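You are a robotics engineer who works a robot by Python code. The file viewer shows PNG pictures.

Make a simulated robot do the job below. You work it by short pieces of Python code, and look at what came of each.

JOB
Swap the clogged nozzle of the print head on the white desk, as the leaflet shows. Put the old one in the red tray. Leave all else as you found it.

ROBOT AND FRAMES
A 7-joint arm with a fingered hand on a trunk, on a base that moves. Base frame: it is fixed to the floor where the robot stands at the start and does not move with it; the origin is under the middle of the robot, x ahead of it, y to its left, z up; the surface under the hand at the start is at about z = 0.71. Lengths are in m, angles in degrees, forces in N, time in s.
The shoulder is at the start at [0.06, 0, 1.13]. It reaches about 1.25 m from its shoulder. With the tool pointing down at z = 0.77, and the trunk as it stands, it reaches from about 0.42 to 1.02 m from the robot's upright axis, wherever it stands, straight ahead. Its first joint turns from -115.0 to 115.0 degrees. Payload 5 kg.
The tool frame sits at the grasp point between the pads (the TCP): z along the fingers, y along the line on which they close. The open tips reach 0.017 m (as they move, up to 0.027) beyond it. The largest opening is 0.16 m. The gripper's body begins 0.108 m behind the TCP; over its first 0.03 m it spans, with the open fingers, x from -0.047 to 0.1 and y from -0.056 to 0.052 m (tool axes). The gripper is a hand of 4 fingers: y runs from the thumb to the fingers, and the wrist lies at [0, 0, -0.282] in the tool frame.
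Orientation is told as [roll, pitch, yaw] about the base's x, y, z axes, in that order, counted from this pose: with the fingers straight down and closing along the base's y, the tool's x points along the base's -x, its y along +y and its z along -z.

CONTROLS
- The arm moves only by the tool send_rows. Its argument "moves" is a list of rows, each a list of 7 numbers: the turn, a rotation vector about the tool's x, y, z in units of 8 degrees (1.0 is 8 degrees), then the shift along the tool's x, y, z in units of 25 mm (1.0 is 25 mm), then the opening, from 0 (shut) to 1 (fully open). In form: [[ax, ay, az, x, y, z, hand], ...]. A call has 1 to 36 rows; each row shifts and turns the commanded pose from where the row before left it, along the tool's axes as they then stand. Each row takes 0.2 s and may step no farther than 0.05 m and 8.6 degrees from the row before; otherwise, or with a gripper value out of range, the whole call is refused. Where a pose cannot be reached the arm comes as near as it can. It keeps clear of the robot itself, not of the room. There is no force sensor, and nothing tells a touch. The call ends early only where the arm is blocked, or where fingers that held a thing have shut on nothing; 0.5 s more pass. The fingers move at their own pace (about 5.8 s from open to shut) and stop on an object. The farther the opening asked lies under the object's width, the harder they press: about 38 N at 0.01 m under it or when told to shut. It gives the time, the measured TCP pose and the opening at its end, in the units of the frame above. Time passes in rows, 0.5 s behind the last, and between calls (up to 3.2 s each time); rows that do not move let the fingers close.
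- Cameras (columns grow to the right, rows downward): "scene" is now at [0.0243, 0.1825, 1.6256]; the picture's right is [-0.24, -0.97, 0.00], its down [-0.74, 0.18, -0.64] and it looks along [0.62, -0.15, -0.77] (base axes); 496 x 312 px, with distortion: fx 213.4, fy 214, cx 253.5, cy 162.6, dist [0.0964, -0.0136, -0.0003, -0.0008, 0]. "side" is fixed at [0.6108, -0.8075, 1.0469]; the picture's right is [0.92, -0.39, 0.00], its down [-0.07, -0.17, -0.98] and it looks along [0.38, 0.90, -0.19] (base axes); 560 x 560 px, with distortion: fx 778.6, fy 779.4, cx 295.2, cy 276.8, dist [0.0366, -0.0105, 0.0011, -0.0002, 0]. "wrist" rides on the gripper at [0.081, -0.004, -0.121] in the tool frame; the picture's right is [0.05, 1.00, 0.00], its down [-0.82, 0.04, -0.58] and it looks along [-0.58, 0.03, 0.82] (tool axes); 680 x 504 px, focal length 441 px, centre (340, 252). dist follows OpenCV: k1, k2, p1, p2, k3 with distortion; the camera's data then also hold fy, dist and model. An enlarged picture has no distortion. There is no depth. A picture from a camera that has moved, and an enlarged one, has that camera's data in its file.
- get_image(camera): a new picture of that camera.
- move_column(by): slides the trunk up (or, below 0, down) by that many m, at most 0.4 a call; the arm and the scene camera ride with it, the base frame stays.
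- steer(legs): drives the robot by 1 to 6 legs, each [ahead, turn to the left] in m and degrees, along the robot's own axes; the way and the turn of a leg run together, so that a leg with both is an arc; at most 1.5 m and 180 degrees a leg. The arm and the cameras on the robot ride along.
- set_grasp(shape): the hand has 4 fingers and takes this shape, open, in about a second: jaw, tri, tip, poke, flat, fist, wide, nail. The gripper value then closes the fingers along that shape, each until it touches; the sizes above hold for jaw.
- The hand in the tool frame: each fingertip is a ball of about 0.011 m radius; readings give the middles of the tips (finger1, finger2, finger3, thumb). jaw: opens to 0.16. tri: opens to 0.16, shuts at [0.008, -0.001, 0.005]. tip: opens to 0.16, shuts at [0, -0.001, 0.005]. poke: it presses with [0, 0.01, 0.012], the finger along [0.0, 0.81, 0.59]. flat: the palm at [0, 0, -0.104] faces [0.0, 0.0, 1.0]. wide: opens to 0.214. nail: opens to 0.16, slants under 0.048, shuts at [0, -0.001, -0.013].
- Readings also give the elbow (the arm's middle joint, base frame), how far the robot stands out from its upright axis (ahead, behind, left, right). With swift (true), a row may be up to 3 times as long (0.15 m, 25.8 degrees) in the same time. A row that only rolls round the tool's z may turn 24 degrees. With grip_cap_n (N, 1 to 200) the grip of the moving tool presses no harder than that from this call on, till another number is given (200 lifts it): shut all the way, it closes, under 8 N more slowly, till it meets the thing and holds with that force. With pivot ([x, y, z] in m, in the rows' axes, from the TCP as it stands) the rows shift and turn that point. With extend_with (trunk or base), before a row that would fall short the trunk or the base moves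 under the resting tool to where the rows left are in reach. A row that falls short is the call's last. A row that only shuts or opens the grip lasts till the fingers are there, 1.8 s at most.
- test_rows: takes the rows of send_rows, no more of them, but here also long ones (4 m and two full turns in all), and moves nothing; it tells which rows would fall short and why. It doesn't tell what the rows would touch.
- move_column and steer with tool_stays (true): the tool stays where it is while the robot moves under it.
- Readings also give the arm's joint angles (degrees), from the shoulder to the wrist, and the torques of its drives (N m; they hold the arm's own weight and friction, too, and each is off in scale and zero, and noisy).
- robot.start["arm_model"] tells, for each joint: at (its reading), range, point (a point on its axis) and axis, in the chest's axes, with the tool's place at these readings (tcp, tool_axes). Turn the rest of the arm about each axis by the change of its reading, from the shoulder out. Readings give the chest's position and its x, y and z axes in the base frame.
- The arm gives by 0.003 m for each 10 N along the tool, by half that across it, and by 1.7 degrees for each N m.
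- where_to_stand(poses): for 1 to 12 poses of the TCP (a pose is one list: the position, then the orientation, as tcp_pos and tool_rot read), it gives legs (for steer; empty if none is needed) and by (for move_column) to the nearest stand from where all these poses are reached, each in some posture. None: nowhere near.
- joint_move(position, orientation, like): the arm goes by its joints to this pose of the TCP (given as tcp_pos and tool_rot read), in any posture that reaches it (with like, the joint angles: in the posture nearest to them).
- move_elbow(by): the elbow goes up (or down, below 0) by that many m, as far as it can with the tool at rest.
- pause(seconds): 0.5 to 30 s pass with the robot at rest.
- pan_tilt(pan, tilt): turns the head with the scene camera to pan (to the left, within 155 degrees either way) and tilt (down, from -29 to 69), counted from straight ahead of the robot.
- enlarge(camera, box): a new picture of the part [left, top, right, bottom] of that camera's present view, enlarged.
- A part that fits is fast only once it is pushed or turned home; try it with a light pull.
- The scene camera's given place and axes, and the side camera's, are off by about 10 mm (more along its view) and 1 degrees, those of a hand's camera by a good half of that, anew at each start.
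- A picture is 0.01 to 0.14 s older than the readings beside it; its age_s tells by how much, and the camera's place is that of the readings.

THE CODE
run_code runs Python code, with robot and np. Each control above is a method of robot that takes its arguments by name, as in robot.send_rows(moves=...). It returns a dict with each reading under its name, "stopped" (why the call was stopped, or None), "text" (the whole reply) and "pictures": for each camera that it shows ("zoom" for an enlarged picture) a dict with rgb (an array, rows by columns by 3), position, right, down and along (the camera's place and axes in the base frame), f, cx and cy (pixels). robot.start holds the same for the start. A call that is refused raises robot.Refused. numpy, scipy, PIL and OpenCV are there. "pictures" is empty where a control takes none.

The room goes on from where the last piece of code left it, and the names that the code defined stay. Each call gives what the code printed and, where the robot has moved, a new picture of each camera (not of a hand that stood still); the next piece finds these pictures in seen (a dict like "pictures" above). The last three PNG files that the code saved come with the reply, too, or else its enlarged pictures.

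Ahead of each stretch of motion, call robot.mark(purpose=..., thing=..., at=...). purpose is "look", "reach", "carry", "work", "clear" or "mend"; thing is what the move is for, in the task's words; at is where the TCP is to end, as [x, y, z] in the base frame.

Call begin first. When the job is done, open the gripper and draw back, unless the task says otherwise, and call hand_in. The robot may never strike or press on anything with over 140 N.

Request:
begin()

```text
The code runs in /workdir/runs/start0.
time_s: 0.0
tcp_pos: [0.6089, -0.1902, 0.9815]
tool_rot: [0.0, 0.0, 0.0]
width: 0.1598
shape: jaw
fingertips: [[0.031, 0.0902, 0.0071], [-0.0004, 0.0896, 0.0069], [-0.0295, 0.0898, 0.007], [0.0, -0.0921, 0.0042]]
joint angles: [41.2, 25.4, 27.1, 114.0, -16.2, 44.3, -94.7]
joint torques: [3.61, -31.74, -1.08, -10.25, 0.06, -0.09, 0.35]
elbow: [0.259, -0.1473, 1.5639]
trunk travel left (down, up): [-0.485, 0.505]
robot x, y, heading: [0.0001, 0.0004, -0.2]
stands out: [0.667, 0.31, 0.35, 0.35]
chest position: [0.0002, -0.0006, 1.1308]
chest axes: [[1.0, 0.0, -0.0001], [0.0, 1.0, 0.0], [0.0001, 0.0, 1.0]]
head pan, tilt: [-13.8, 50.0]
at 0 s; pictures: scene, wrist, side
```

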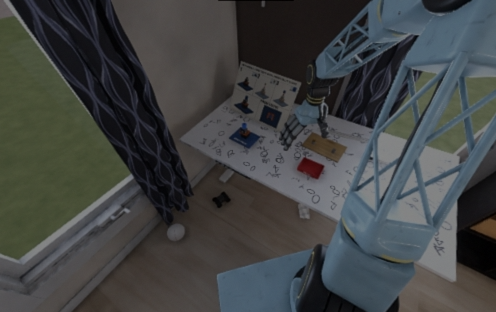

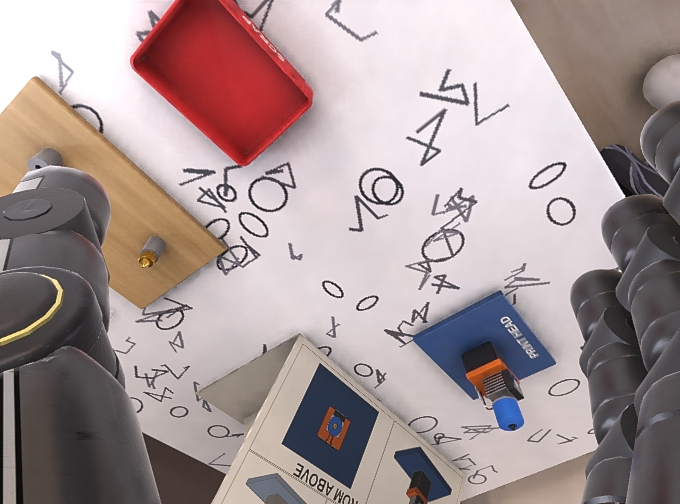

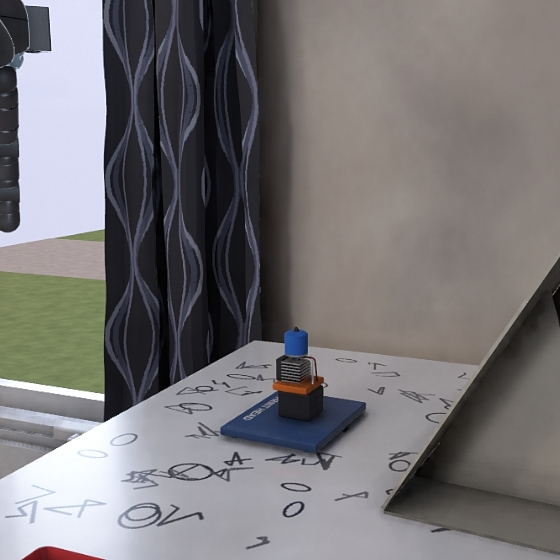

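```python
from PIL import Image
import cv2
def save(p,name,gain=1.0):
    a=np.clip(p['rgb'].astype(float)*gain,0,255).astype(np.uint8)
    Image.fromarray(a).save(name)
print(robot.start.keys())
print(robot.start['arm_model'])
r=robot.enlarge(camera='scene',box=[225,55,310,140]); z1=r['pictures']['zoom']; print(z1['rgb'].shape, r['text'])
save(z1,'leaf.png',1.8)
r=robot.enlarge(camera='side',box=[250,315,350,435]); z2=r['pictures']['zoom']
save(z2,'head.png',1.3)
r=robot.enlarge(camera='scene',box=[285,120,355,190]); z3=r['pictures']['zoom']
save(z3,'board.png',1.8)
```

```text
dict_keys(['stopped', 'text', 'time_s', 'tcp_pos', 'tool_rot', 'width', 'shape', 'fingertips', 'joint angles', 'joint torques', 'elbow', 'trunk travel left (down, up)', 'robot x, y, heading', 'stands out', 'chest position', 'chest axes', 'head pan, tilt', 'pictures', 'arm_model'])
{'at': [41.2, 25.41, 27.09, 113.97, -16.19, 44.26, -94.67], 'range': [[-112.0, 112.0], [-18.0, 155.0], [-147.0, 147.0], [2.0, 147.0], [-164.0, 164.0], [-115.0, 115.0], [-172.0, 172.0]], 'point': [[0.0599, 0.0, -0.0999], [0.0599, 0.0, 0.0001], [0.1083, -0.0423, 0.1354], [0.2601, -0.1491, 0.4345], [0.3914, -0.1718, 0.3579], [0.6094, -0.1895, 0.1336], [0.6095, -0.1894, 0.0636]], 'axis': [[0.0001, 0.0, -1.0], [0.6587, 0.7524, 0.0], [0.3227, -0.2826, 0.9033], [0.277, 0.9408, 0.1953], [0.6959, -0.0562, -0.7159], [0.0813, 0.9967, 0.0008], [0.0003, 0.0007, -1.0]], 'slides': [False, False, False, False, False, False, False], 'tcp': [0.6095, -0.1893, -0.1482], 'tool_axes': [[-1.0, -0.0002, -0.0003], [-0.0002, 1.0, 0.0007], [0.0003, 0.0007, -1.0]]}
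(312, 496, 3) 3.78 times; it has an f, cx and cy of its own
at 0 s; pictures: leaf.png, head.png, board.png
```

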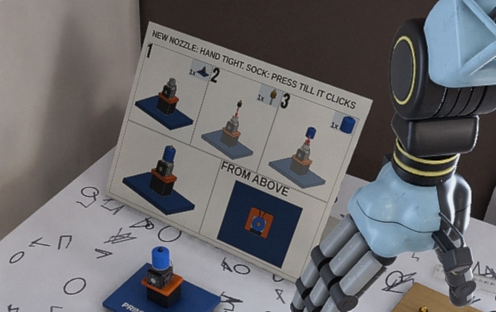

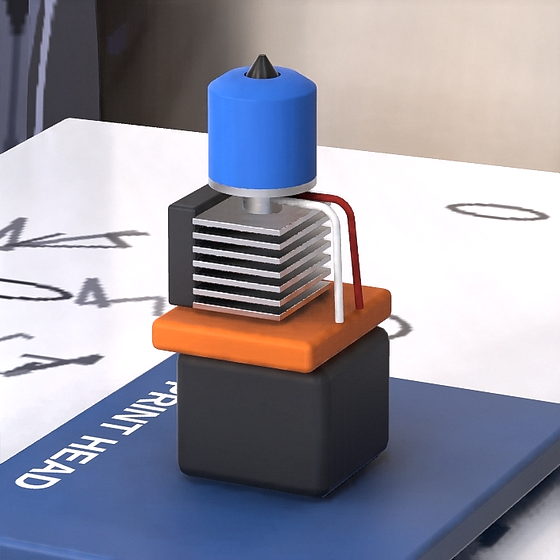

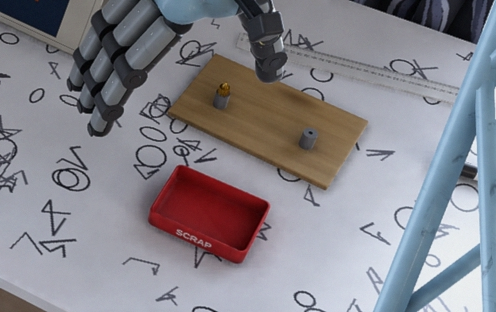

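```python
def zoom(cam,box,name,gain=1.0,up=1):
    r=robot.enlarge(camera=cam,box=box); z=r['pictures']['zoom']
    a=np.clip(z['rgb'].astype(float)*gain,0,255).astype(np.uint8)
    if up!=1: a=cv2.resize(a,None,fx=up,fy=up,interpolation=cv2.INTER_CUBIC)
    Image.fromarray(a).save(name)
    return z
za=zoom('scene',[232,60,284,100],'a.png',2.0,2)
zb=zoom('scene',[256,70,306,112],'b.png',2.0,2)
zc=zoom('scene',[228,92,290,132],'c.png',2.0,2)
print({k:v for k,v in za.items() if k!='rgb'})
```

```text
{'position': array([0.0243, 0.1825, 1.6256]), 'right': array([-0.2383, -0.9712,  0.    ]), 'down': array([-0.7443,  0.1826, -0.6424]), 'along': array([ 0.6239, -0.1531, -0.7663]), 'f': 1729.0, 'cx': 211.8, 'cy': 812.1, 'age_s': 0.041}
at 0 s; pictures: a.png, b.png, c.png
```

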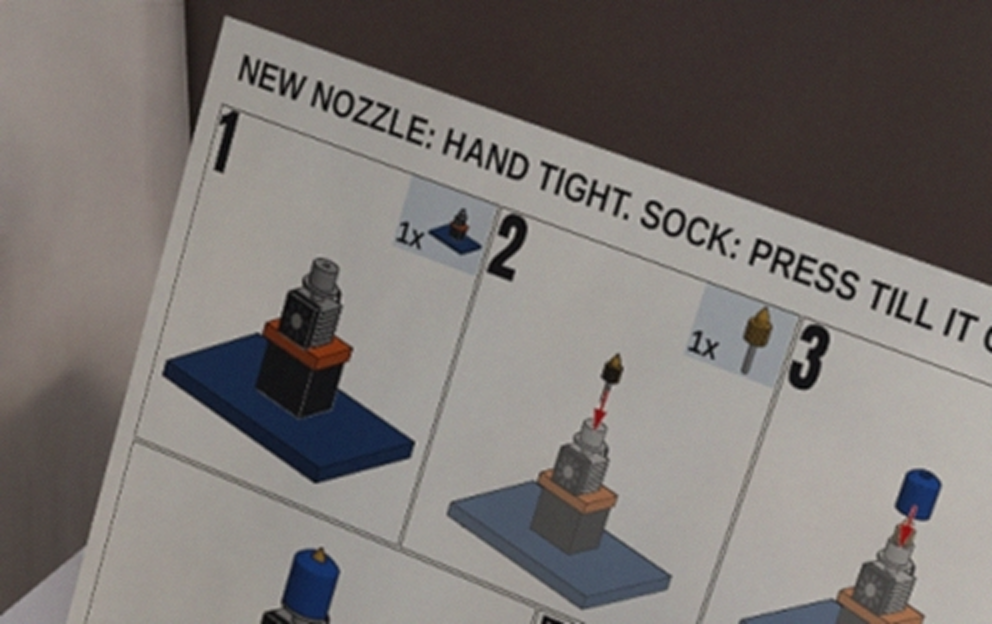

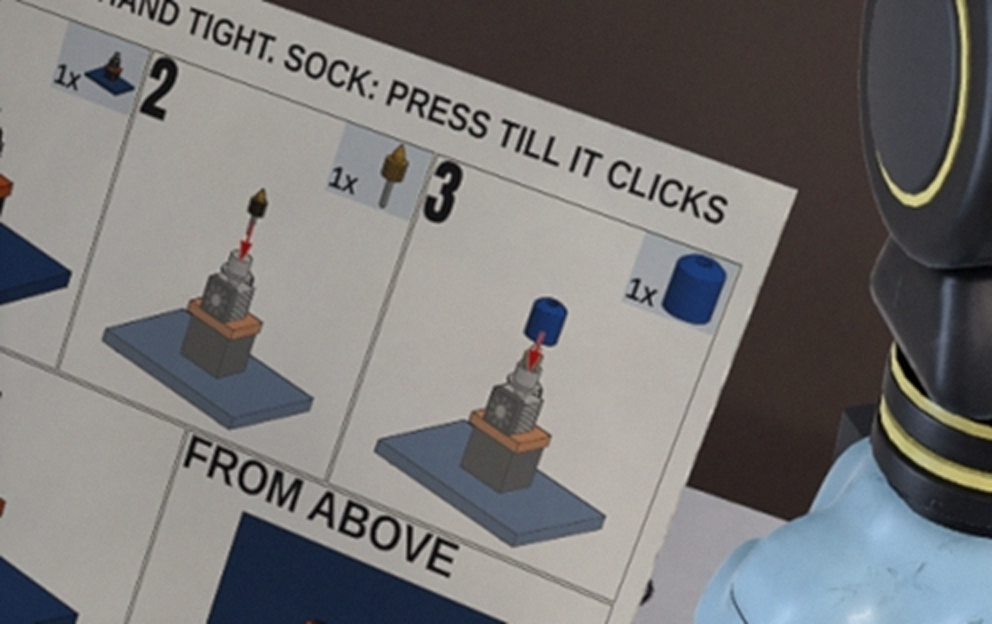

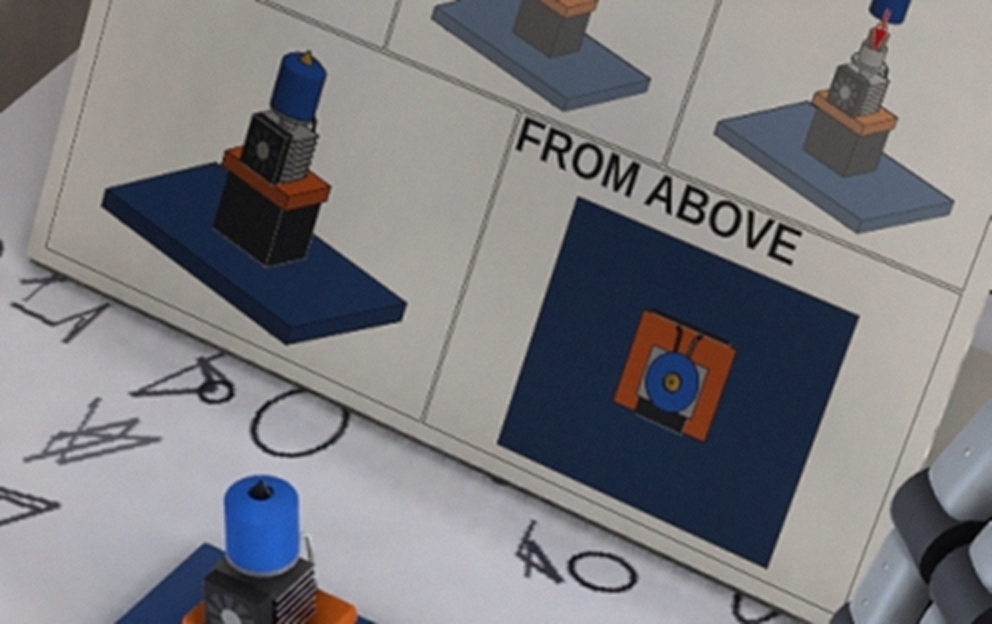

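```python
w_noz=zoom('wrist',[95,210,208,294],'a.png')
w_head=zoom('wrist',[440,335,570,440],'b.png')
w_peg=zoom('wrist',[0,120,113,204],'c.png')
print({k:v for k,v in w_noz.items() if k!='rgb'})
for c,p in robot.start['pictures'].items(): print(c,{k:v for k,v in p.items() if k!='rgb'})
```

```text
{'position': array([ 0.5291, -0.1944,  1.1031]), 'right': array([-0.0508,  0.9988,  0.002 ]), 'down': array([0.8153, 0.0403, 0.5776]), 'along': array([ 0.5768,  0.031 , -0.8163]), 'f': 2646.4, 'cx': 1471.0, 'cy': 252.0, 'age_s': 0.023}
scene {'position': array([0.0243, 0.1825, 1.6256]), 'right': array([-0.2383, -0.9712,  0.    ]), 'down': array([-0.7443,  0.1826, -0.6424]), 'along': array([ 0.6239, -0.1531, -0.7663]), 'f': 213.4, 'cx': 253.5, 'cy': 162.6, 'fy': 214.0, 'dist': array([ 0.0964, -0.0136, -0.0003, -0.0008,  0.    ]), 'model': 'radial', 'age_s': 0.041}
wrist {'position': array([ 0.5291, -0.1944,  1.1031]), 'right': array([-0.0508,  0.9988,  0.002 ]), 'down': array([0.8153, 0.0403, 0.5776]), 'along': array([ 0.5768,  0.031 , -0.8163]), 'f': 441.1, 'cx': 340.0, 'cy': 252.0, 'age_s': 0.023}
side {'position': array([ 0.6108, -0.8075,  1.0469]), 'right': array([ 0.9205, -0.3908,  0.    ]), 'down': array([-0.0724, -0.1705, -0.9827]), 'along': array([ 0.384 ,  0.9045, -0.1853]), 'f': 778.6, 'cx': 295.2, 'cy': 276.8, 'fy': 779.4, 'dist': array([ 0.0366, -0.0105,  0.0011, -0.0002,  0.    ]), 'model': 'radial', 'age_s': 0.044}
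at 0 s; pictures: a.png, b.png, c.png
```

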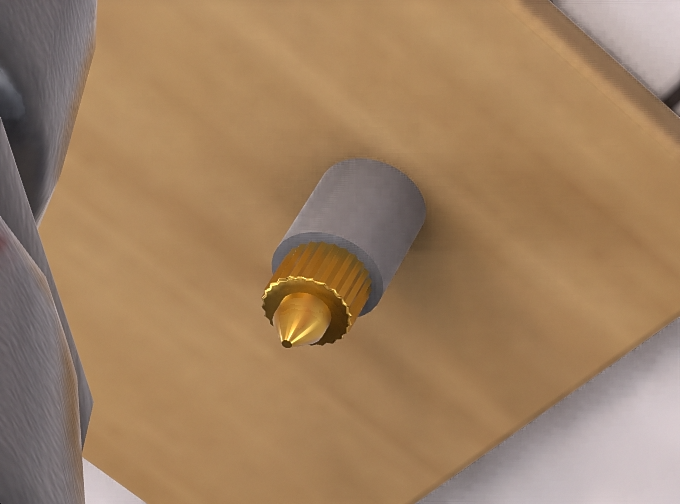

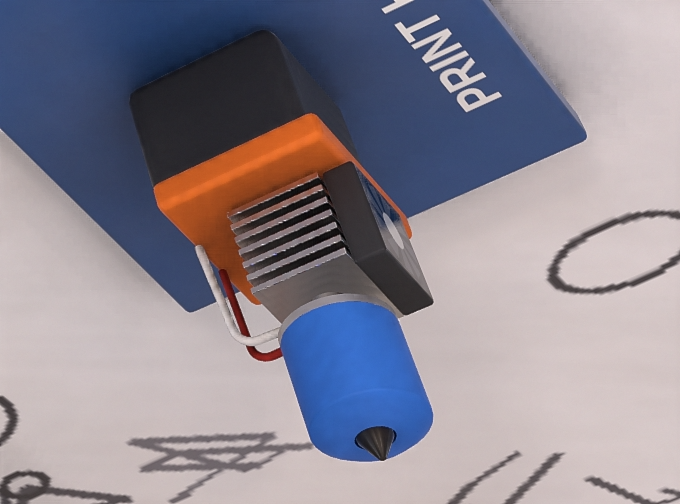

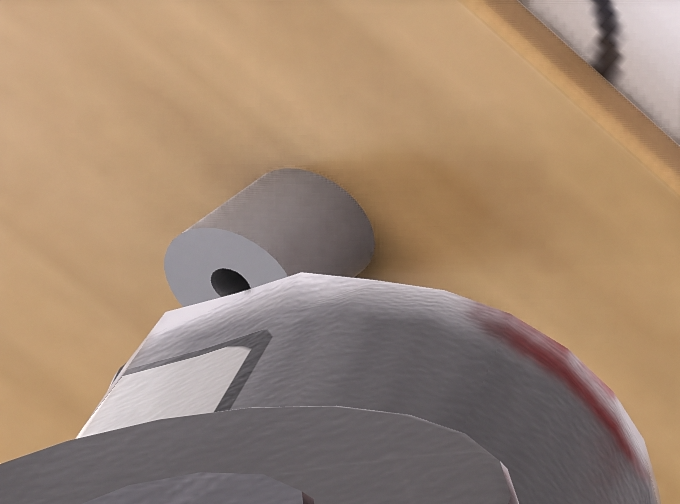

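```python
from scipy.spatial.transform import Rotation as Rot
from scipy.optimize import least_squares
np.set_printoptions(precision=4,suppress=True)
def ray(p,u,v):
    x=(u-p['cx'])/p['f']; y=(v-p['cy'])/p.get('fy',p['f'])
    if 'dist' in p:
        K=np.array([[p['f'],0,p['cx']],[0,p['fy'],p['cy']],[0,0,1]])
        x,y=cv2.undistortPoints(np.array([[[u,v]]],float),K,np.array(p['dist']))[0,0]
    d=x*p['right']+y*p['down']+p['along']
    return np.array(p['position']),d/np.linalg.norm(d)
def tri(rs):
    A=np.zeros((3,3));b=np.zeros(3)
    for o,d in rs:
        M=np.eye(3)-np.outer(d,d);A+=M;b+=M@o
    X=np.linalg.solve(A,b)
    return X,[round(float(np.linalg.norm(np.cross(X-o,d))),4) for o,d in rs]
def onz(r,z):
    o,d=r; return o+d*(z-o[2])/d[2]
def proj(p,X):
    d=np.array(X)-p['position']; z=d@p['along']
    return np.array([p['cx']+p['f']*(d@p['right'])/z,p['cy']+p.get('fy',p['f'])*(d@p['down'])/z]).T
print('old tip',tri([ray(z2,262,54),ray(w_head,382,459),ray(zc,131,240)]))
print('old tip w+side',tri([ray(z2,262,54),ray(w_head,382,459)]))
print('new tip',tri([ray(w_noz,287,344),ray(z3,225,83)]))
print('peg hole',tri([ray(w_peg,230,283),ray(z3,311,132)]))
S0=robot.start['pictures']
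for uv in [(131,63),(244,166),(314,98)]: print('tray',onz(ray(S0['wrist'],*uv),0.74))
for uv in [(414,338),(500,291),(556,363)]: print('plate',onz(ray(S0['wrist'],*uv),0.72))
for uv in [(301,334),(196,395)]: print('leaflet',onz(ray(S0['wrist'],*uv),0.71))
X,_=tri([ray(z2,262,54),ray(w_head,382,459)])
dz=(X-z2['position'])@z2['along']; print('side mm/px',dz/z2['f']*1000, 'sock d',109*dz/z2['f'], z2['f'])
zs=zoom('scene',[170,50,480,290],'a.png',1.8,2)
```

```text
old tip (array([0.9605, 0.0112, 0.8258]), [0.0063, 0.0084, 0.0118])
old tip w+side (array([0.9646, 0.0222, 0.8169]), [0.0005, 0.0005])
new tip (array([ 0.7385, -0.3255,  0.8435]), [0.0061, 0.0061])
peg hole (array([ 0.6731, -0.4049,  0.8098]), [0.0018, 0.0018])
tray [ 0.6149 -0.3511  0.74  ]
tray [ 0.6967 -0.2703  0.74  ]
tray [ 0.6344 -0.2094  0.74  ]
plate [ 0.9252 -0.082   0.72  ]
plate [0.845  0.0045 0.72  ]
plate [0.962  0.1088 0.72  ]
leaflet [ 0.9354 -0.222   0.71  ]
leaflet [ 1.0645 -0.3704  0.71  ]
side mm/px 0.254538241190609 sock d 0.027744668289776384 3649.3
at 0 s; pictures: a.png
```

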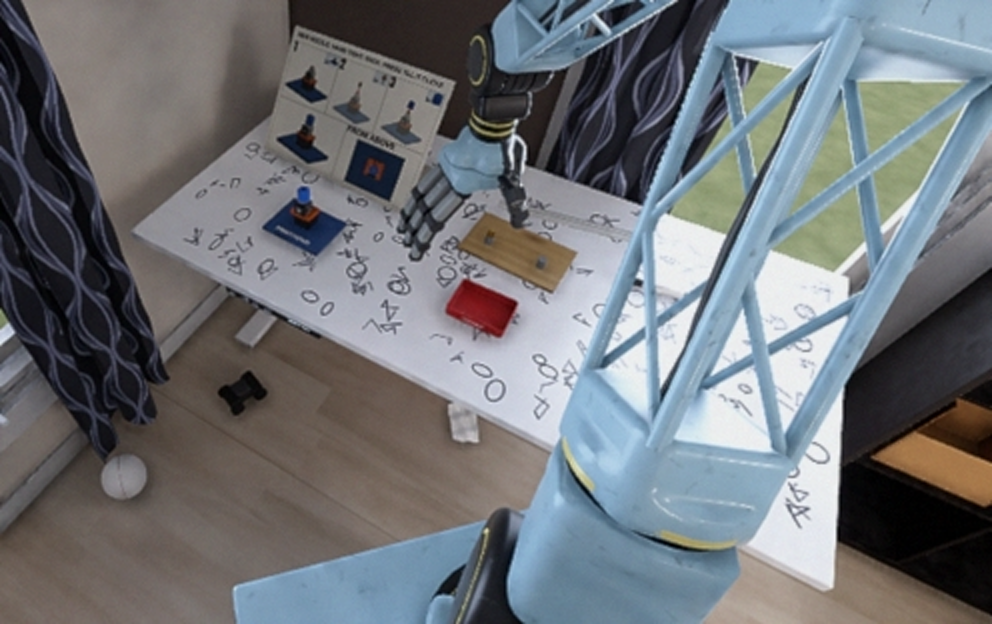

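```python
R0=np.diag([-1.,1.,-1.])
def Rof(rpy): return Rot.from_euler('xyz',rpy,degrees=True).as_matrix()@R0
def rpyof(R): return Rot.from_matrix(R@R0.T).as_euler('xyz',degrees=True)
def tiles(cam,n,W,H):
    out=[]
    for i in range(n):
        for j in range(n):
            out.append(robot.enlarge(camera=cam,box=[int(W*i/n),int(H*j/n),int(W*(i+1)/n),int(H*(j+1)/n)])['pictures']['zoom'])
    return out
VIEWS=[]
def keep(r,name,n=2):
    v=dict(name=name,pos=np.array(r['tcp_pos']),rot=np.array(r['tool_rot']),pic=robot.get_image(camera='wrist')['pictures']['wrist'],tiles=tiles('wrist',n,680,504),cmd=(CMD['p'].copy(),CMD['R'].copy()),r=r)
    VIEWS.append(v); return v
CMD=dict(p=np.array(robot.start['tcp_pos']),R=Rof([0,0,0]),yaw=0.0,g=1.0)
v0=keep(robot.start,'start',3)
SIDE_T=[robot.enlarge(camera='side',box=b)['pictures']['zoom'] for b in ([0,370,190,560],[150,330,380,560],[330,330,560,560])]
def rows_from(poses,start=None):
    p,R=(CMD['p'],CMD['R']) if start is None else start
    rows=[]
    for (q,Q,g) in poses:
        rv=Rot.from_matrix(R.T@Q).as_rotvec(degrees=True)/8
        sh=R.T@(np.array(q)-p)/0.025
        row=np.r_[rv,sh]; row[np.abs(row)<1e-7]=0
        rows.append([float(x) for x in row]+[float(g)])
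        p,R=np.array(q),Q
    return rows
def show(r):
    for k in ['stopped','time_s','tcp_pos','tool_rot','width','fingertips','joint angles','joint torques','chest position']: print(k,r.get(k))
    print('cmd',CMD['p'],rpyof(CMD['R']),'err mm',(np.array(r['tcp_pos'])-CMD['p'])*1000)
H=np.array([0.9646,0.0222,0.817])
ps=[([H[0],H[1],0.88],Rof([0,0,-23]),0.4),([H[0],H[1],0.805],Rof([0,0,-23]),0.4),([H[0],H[1],0.805],Rof([0,0,-140]),0.4),([H[0],H[1],0.805],Rof([0,0,-240]),0.4)]
print(robot.test_rows(moves=rows_from(ps))['text'])
print(robot.where_to_stand(poses=[[H[0],H[1],0.88,0,0,-23],[H[0],H[1],0.80,0,0,-23],[0.65,-0.28,0.75,0,0,0],[0.81,-0.38,0.75,0,0,0]])['text'])
```

```text
every row is in reach
fingertips at the last pose, as now bent (base frame): [[0.902, -0.048, 0.799], [0.887, -0.022, 0.799], [0.872, 0.004, 0.799], [1.045, 0.069, 0.802]]
legs: [[0.15, 0.0]]
by: 0.0
at 0 s; pictures: scene, wrist, side, 022_zoom.png, 023_zoom.png, 024_zoom.png
```

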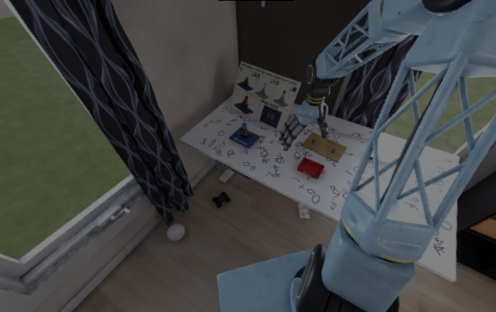

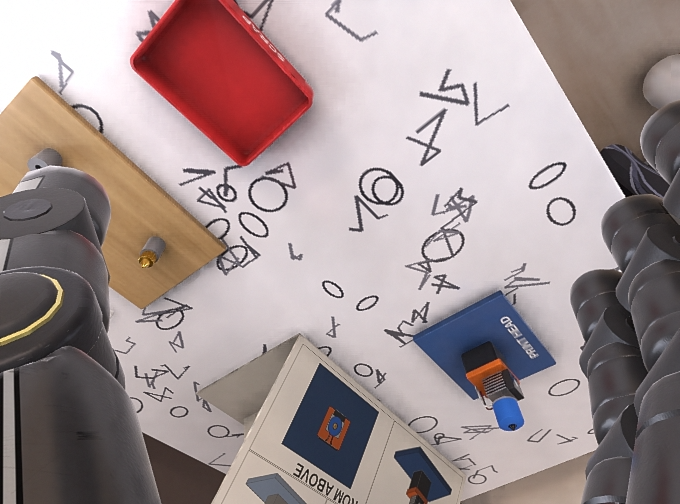

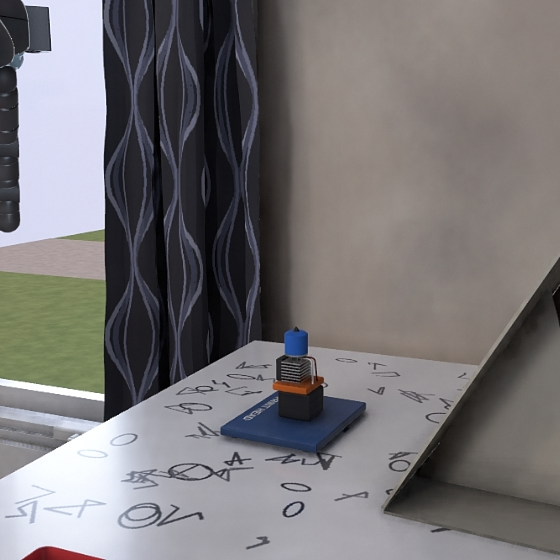

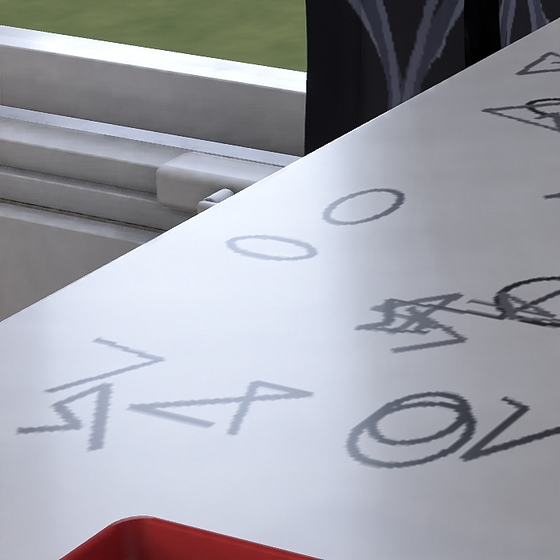

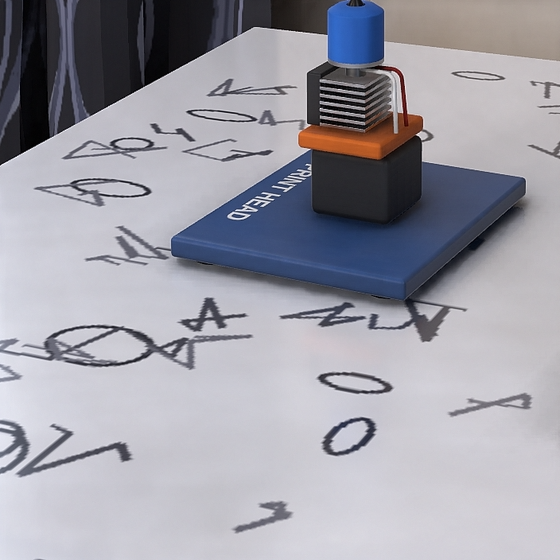

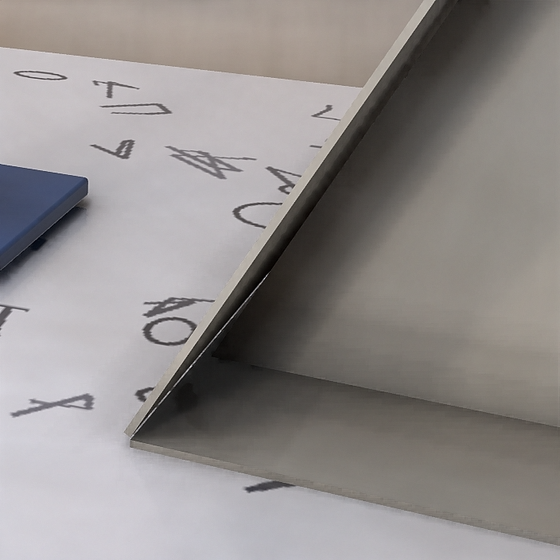

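```python
for x in [0.98,1.0,1.01,1.02]:
    ps=[([x,H[1],0.90],Rof([0,0,-23]),0.4),([x,H[1],0.79],Rof([0,0,-23]),0.4)]
    print(x,robot.test_rows(moves=rows_from(ps))['text'][:300])
AM=robot.start['arm_model']
def fk(q):
    T=np.eye(4)
    for i in range(7):
        a=np.array(AM['axis'][i]);a=a/np.linalg.norm(a);pt=np.array(AM['point'][i])
        Rm=Rot.from_rotvec(a*np.radians(q[i]-AM['at'][i])).as_matrix()
        M=np.eye(4);M[:3,:3]=Rm;M[:3,3]=pt-Rm@pt
        T=T@M
    return T[:3,:3]@np.array(AM['tcp'])+T[:3,3], T[:3,:3]@np.array(AM['tool_axes']).T
P=np.array(AM['point']);print(np.linalg.norm(P[3]-P[1]),np.linalg.norm(P[5]-P[3]))
for uv in [(512,0),(620,200)]: print('edge',onz(ray(S0['wrist'],*uv),0.71))
```

```text
0.98 every row is in reach
fingertips at the last pose, as now bent (base frame): [[0.988, 0.118, 0.784], [1.016, 0.106, 0.784], [1.043, 0.094, 0.784], [0.945, -0.061, 0.787]]
1.0 every row is in reach
fingertips at the last pose, as now bent (base frame): [[1.008, 0.118, 0.784], [1.036, 0.106, 0.784], [1.063, 0.094, 0.784], [0.965, -0.061, 0.787]]
1.01 every row is in reach
fingertips at the last pose, as now bent (base frame): [[1.018, 0.118, 0.784], [1.046, 0.106, 0.784], [1.073, 0.094, 0.784], [0.975, -0.061, 0.787]]
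1.02 every row is in reach
fingertips at the last pose, as now bent (base frame): [[1.028, 0.118, 0.784], [1.056, 0.106, 0.784], [1.083, 0.094, 0.784], [0.985, -0.061, 0.787]]
0.5010131834592778 0.4627995894553063
edge [ 0.5604 -0.058   0.71  ]
edge [0.7287 0.0995 0.71  ]
at 0 s; pictures: scene, wrist, side
```

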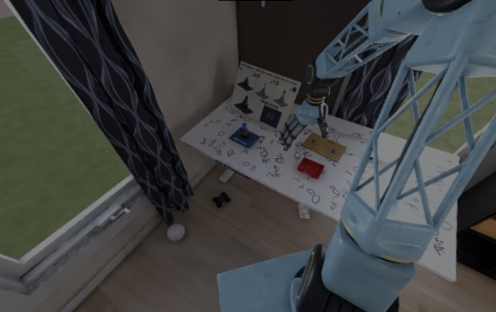

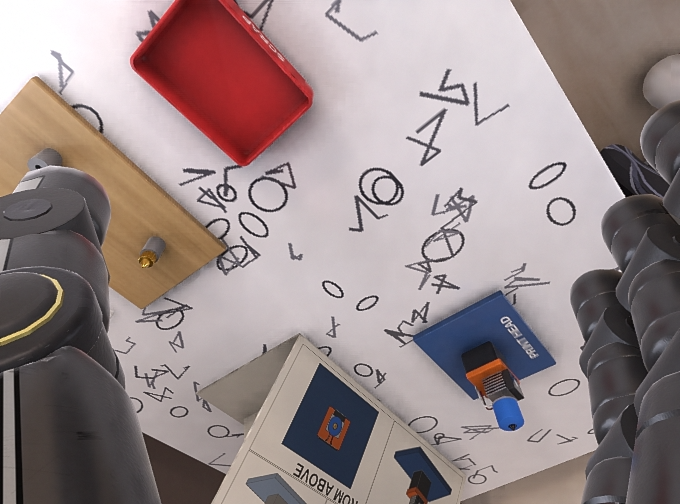

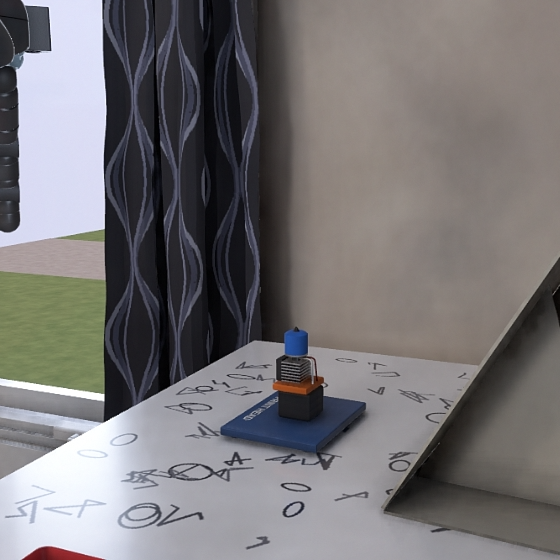

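```python
def ease(n,a=0.25):
    t=(np.arange(n)+0.5)/n
    w=np.minimum(1,np.minimum(t,1-t)/a+0.15)
    return np.cumsum(w)/w.sum()
def plan(way,yaw=None,g=None,vmax=0.04,n=None,tilt=None,yawspan=(0,1),smooth=0.03):
    """flowing path through waypoints; returns poses"""
    pts=[CMD['p']]+[np.array(w,float) for w in way]
    # round the corners
    dense=[pts[0]]
    for i in range(1,len(pts)-1):
        a,b,c=pts[i-1],pts[i],pts[i+1]
        r1=min(smooth,np.linalg.norm(b-a)*0.45); r2=min(smooth,np.linalg.norm(c-b)*0.45)
        s=b+(a-b)/np.linalg.norm(a-b)*r1; e=b+(c-b)/np.linalg.norm(c-b)*r2
        for t in np.linspace(0,1,12): dense.append((1-t)**2*s+2*t*(1-t)*b+t*t*e)
    dense.append(pts[-1]); dense=np.array(dense)
    L=np.r_[0,np.cumsum(np.linalg.norm(np.diff(dense,axis=0),axis=1))]
    y0=CMD['yaw']; y1=y0 if yaw is None else yaw
    g=CMD['g'] if g is None else g
    T0=CMD.get('tilt',np.zeros(3)); T1=T0 if tilt is None else np.array(tilt,float)
    def fr(s): return np.clip((s-yawspan[0])/(yawspan[1]-yawspan[0]),0,1)
    k=n or 1
    while True:
        s=ease(k); ds=np.diff(np.r_[0,s]); dy=np.diff(np.r_[0,fr(s)])
        if ds.max()*L[-1]<=vmax and dy.max()*abs(y1-y0)<=8.3: break
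        k+=1
    out=[]
    for si in s:
        p=np.array([np.interp(si*L[-1],L,dense[:,j]) for j in range(3)])
        f=fr(si)
        out.append((p,Rof([0,0,y0+(y1-y0)*f])@Rot.from_rotvec(T0+(T1-T0)*f,degrees=True).as_matrix(),g))
    return out,dict(yaw=y1,g=g,tilt=T1)
def run(poses,upd,**kw):
    rows=rows_from(poses)
    r=None
    for i in range(0,len(rows),36):
        r=robot.send_rows(moves=rows[i:i+36],**kw)
        if r['stopped']: print('STOPPED',r['text']); break
    CMD['p']=np.array(poses[-1][0]);CMD['R']=poses[-1][1];CMD.update(upd)
    return r
def go(way,kw={},**k):
    ps,u=plan(way,**k); return run(ps,u,**kw)
robot.mark(purpose='reach',thing='sock on the print head',at=[0.9646,0.0222,0.87])
r=robot.set_grasp(shape='tip'); print(r['text'])
ps,u=plan([[0.93,0.0,0.91],[H[0],H[1],0.87]],yaw=-113,g=0.32); print(len(ps))
t=robot.test_rows(moves=rows_from(ps))['text']; print(t)
if t.startswith('every'):
    r=run(ps,u); show(r); v1=keep(r,'above sock',3)
    s1=zoom('side',[220,230,380,390],'a.png',1.3)
```

```text
time_s: 0.9
tcp_pos: [0.6089, -0.1902, 0.9815]
tool_rot: [0.1, 0.0, 0.0]
width: 0.1598
shape: tip
fingertips: [[0.0299, 0.1237, -0.0138], [-0.0004, 0.0896, 0.0069], [-0.0302, 0.1241, -0.0141], [-0.0004, -0.094, 0.0037]]
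joint angles: [41.2, 25.4, 27.1, 114.0, -16.2, 44.3, -94.7]
joint torques: [2.78, -31.68, 0.02, -10.62, 0.12, -0.09, 0.18]
elbow: [0.259, -0.1473, 1.5639]
trunk travel left (down, up): [-0.485, 0.505]
robot x, y, heading: [0.0001, 0.0004, -0.2]
stands out: [0.667, 0.31, 0.35, 0.35]
chest position: [0.0002, -0.0006, 1.1308]
chest axes: [[1.0, 0.0, -0.0001], [0.0, 1.0, 0.0], [0.0001, 0.0, 1.0]]
head pan, tilt: [-13.8, 50.0]
17
every row is in reach
fingertips at the last pose, as now bent (base frame): [[1.091, 0.002, 0.885], [1.048, -0.012, 0.863], [1.068, -0.053, 0.884], [0.88, 0.06, 0.867]]
stopped None
time_s 4.9
tcp_pos [0.9658, 0.0222, 0.8707]
tool_rot [0.0, 0.1, -113.0]
width 0.0514
fingertips [[0.0294, 0.1217, -0.0121], [0.0004, 0.0353, 0.0057], [-0.0297, 0.1219, -0.0118], [0.0006, -0.0379, 0.0037]]
joint angles [-2.1, 64.5, -1.6, 50.3, 1.7, 65.2, 23.6]
joint torques [2.42, -57.05, -3.95, -12.58, 0.02, -0.27, 0.44]
chest position [0.0002, -0.0006, 1.1309]
cmd [0.9646 0.0222 0.87  ] [   0.    0. -113.] err mm [1.2 0.  0.7]
at 5 s; pictures: scene, wrist, side, a.png
```

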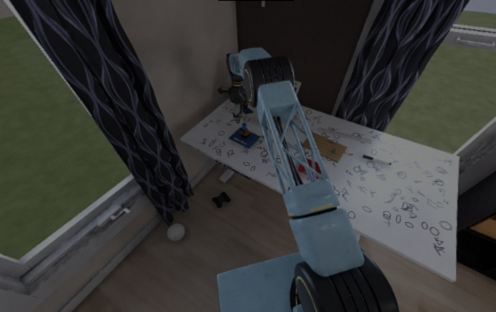

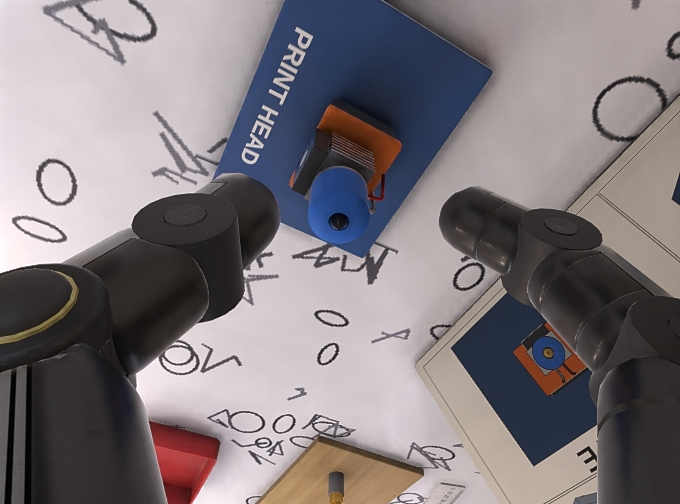

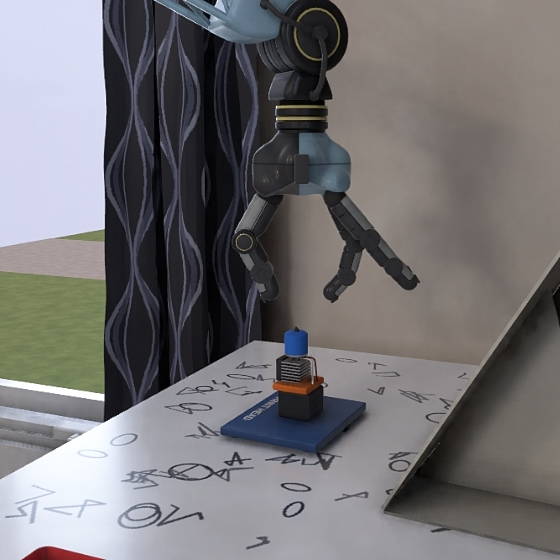

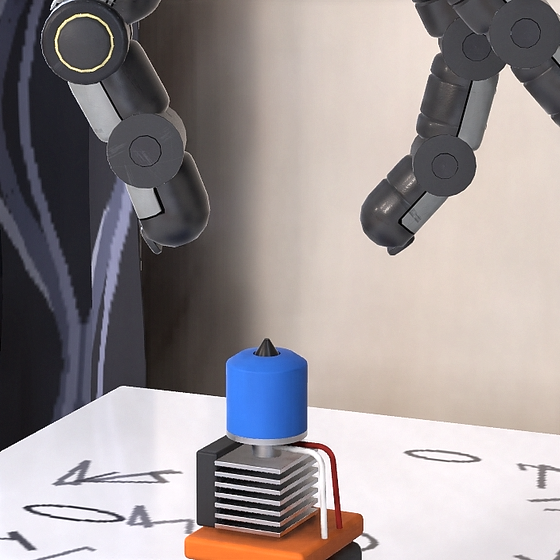

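```python
def camR(p):
    M=np.c_[p['right'],p['down'],p['along']]; U,_,Vt=np.linalg.svd(M); return U@Vt
for v in VIEWS:
    Rt=Rof(v['rot']); print(Rt.T@(v['pic']['position']-v['pos']), Rot.from_matrix(Rt.T@camR(v['pic'])).as_rotvec(degrees=True))
def sample(tl,xn,yn):
    out=np.zeros(xn.shape+(3,),np.float32); ok=np.zeros(xn.shape,bool)
    for t in tl:
        u=(xn*t['f']+t['cx']-0.5).astype(np.float32); w=(yn*t['f']+t['cy']-0.5).astype(np.float32)
        h_,w_=t['rgb'].shape[:2]
        m=(u>=-1)&(u<=w_)&(w>=-1)&(w<=h_)&~ok
        if m.any():
            im=cv2.remap(t['rgb'],u,w,cv2.INTER_LINEAR,borderMode=cv2.BORDER_REPLICATE)
            out[m]=im[m]; ok|=m
    return out,ok
RES=0.0005; GX=np.arange(0.5,1.3,RES); GY=np.arange(-0.6,0.35,RES)
def rect(tl,C,Rc,z):
    X,Y=np.meshgrid(GX,GY); D=np.stack([X-C[0],Y-C[1],np.full_like(X,z-C[2])],-1)@Rc
    zz=np.where(D[...,2]>0.02,D[...,2],1e-6)
    return sample(tl,np.clip(D[...,0]/zz,-5,5),np.clip(D[...,1]/zz,-5,5))
ims=[rect(v['tiles'],v['pic']['position'],camR(v['pic']),0.71)[0] for v in VIEWS]+[rect(SIDE_T,S0['side']['position'],camR(S0['side']),0.71)[0]]
o=np.stack([i.mean(-1) for i in ims],-1).astype(np.uint8)
Image.fromarray(cv2.resize(o,None,fx=0.6,fy=0.6,interpolation=cv2.INTER_AREA)).save('a.png')
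w1=zoom('wrist',[283,160,396,244],'b.png',1.5)
w1f=zoom('wrist',[190,110,530,362],'c.png',1.5,2)
```

```text
[ 0.0798 -0.0042 -0.1216] [-28.2249 -26.6561  84.1277]
[ 0.0815 -0.005  -0.1208] [-28.1992 -26.7667  84.0386]
at 5 s; pictures: a.png, b.png, c.png
```

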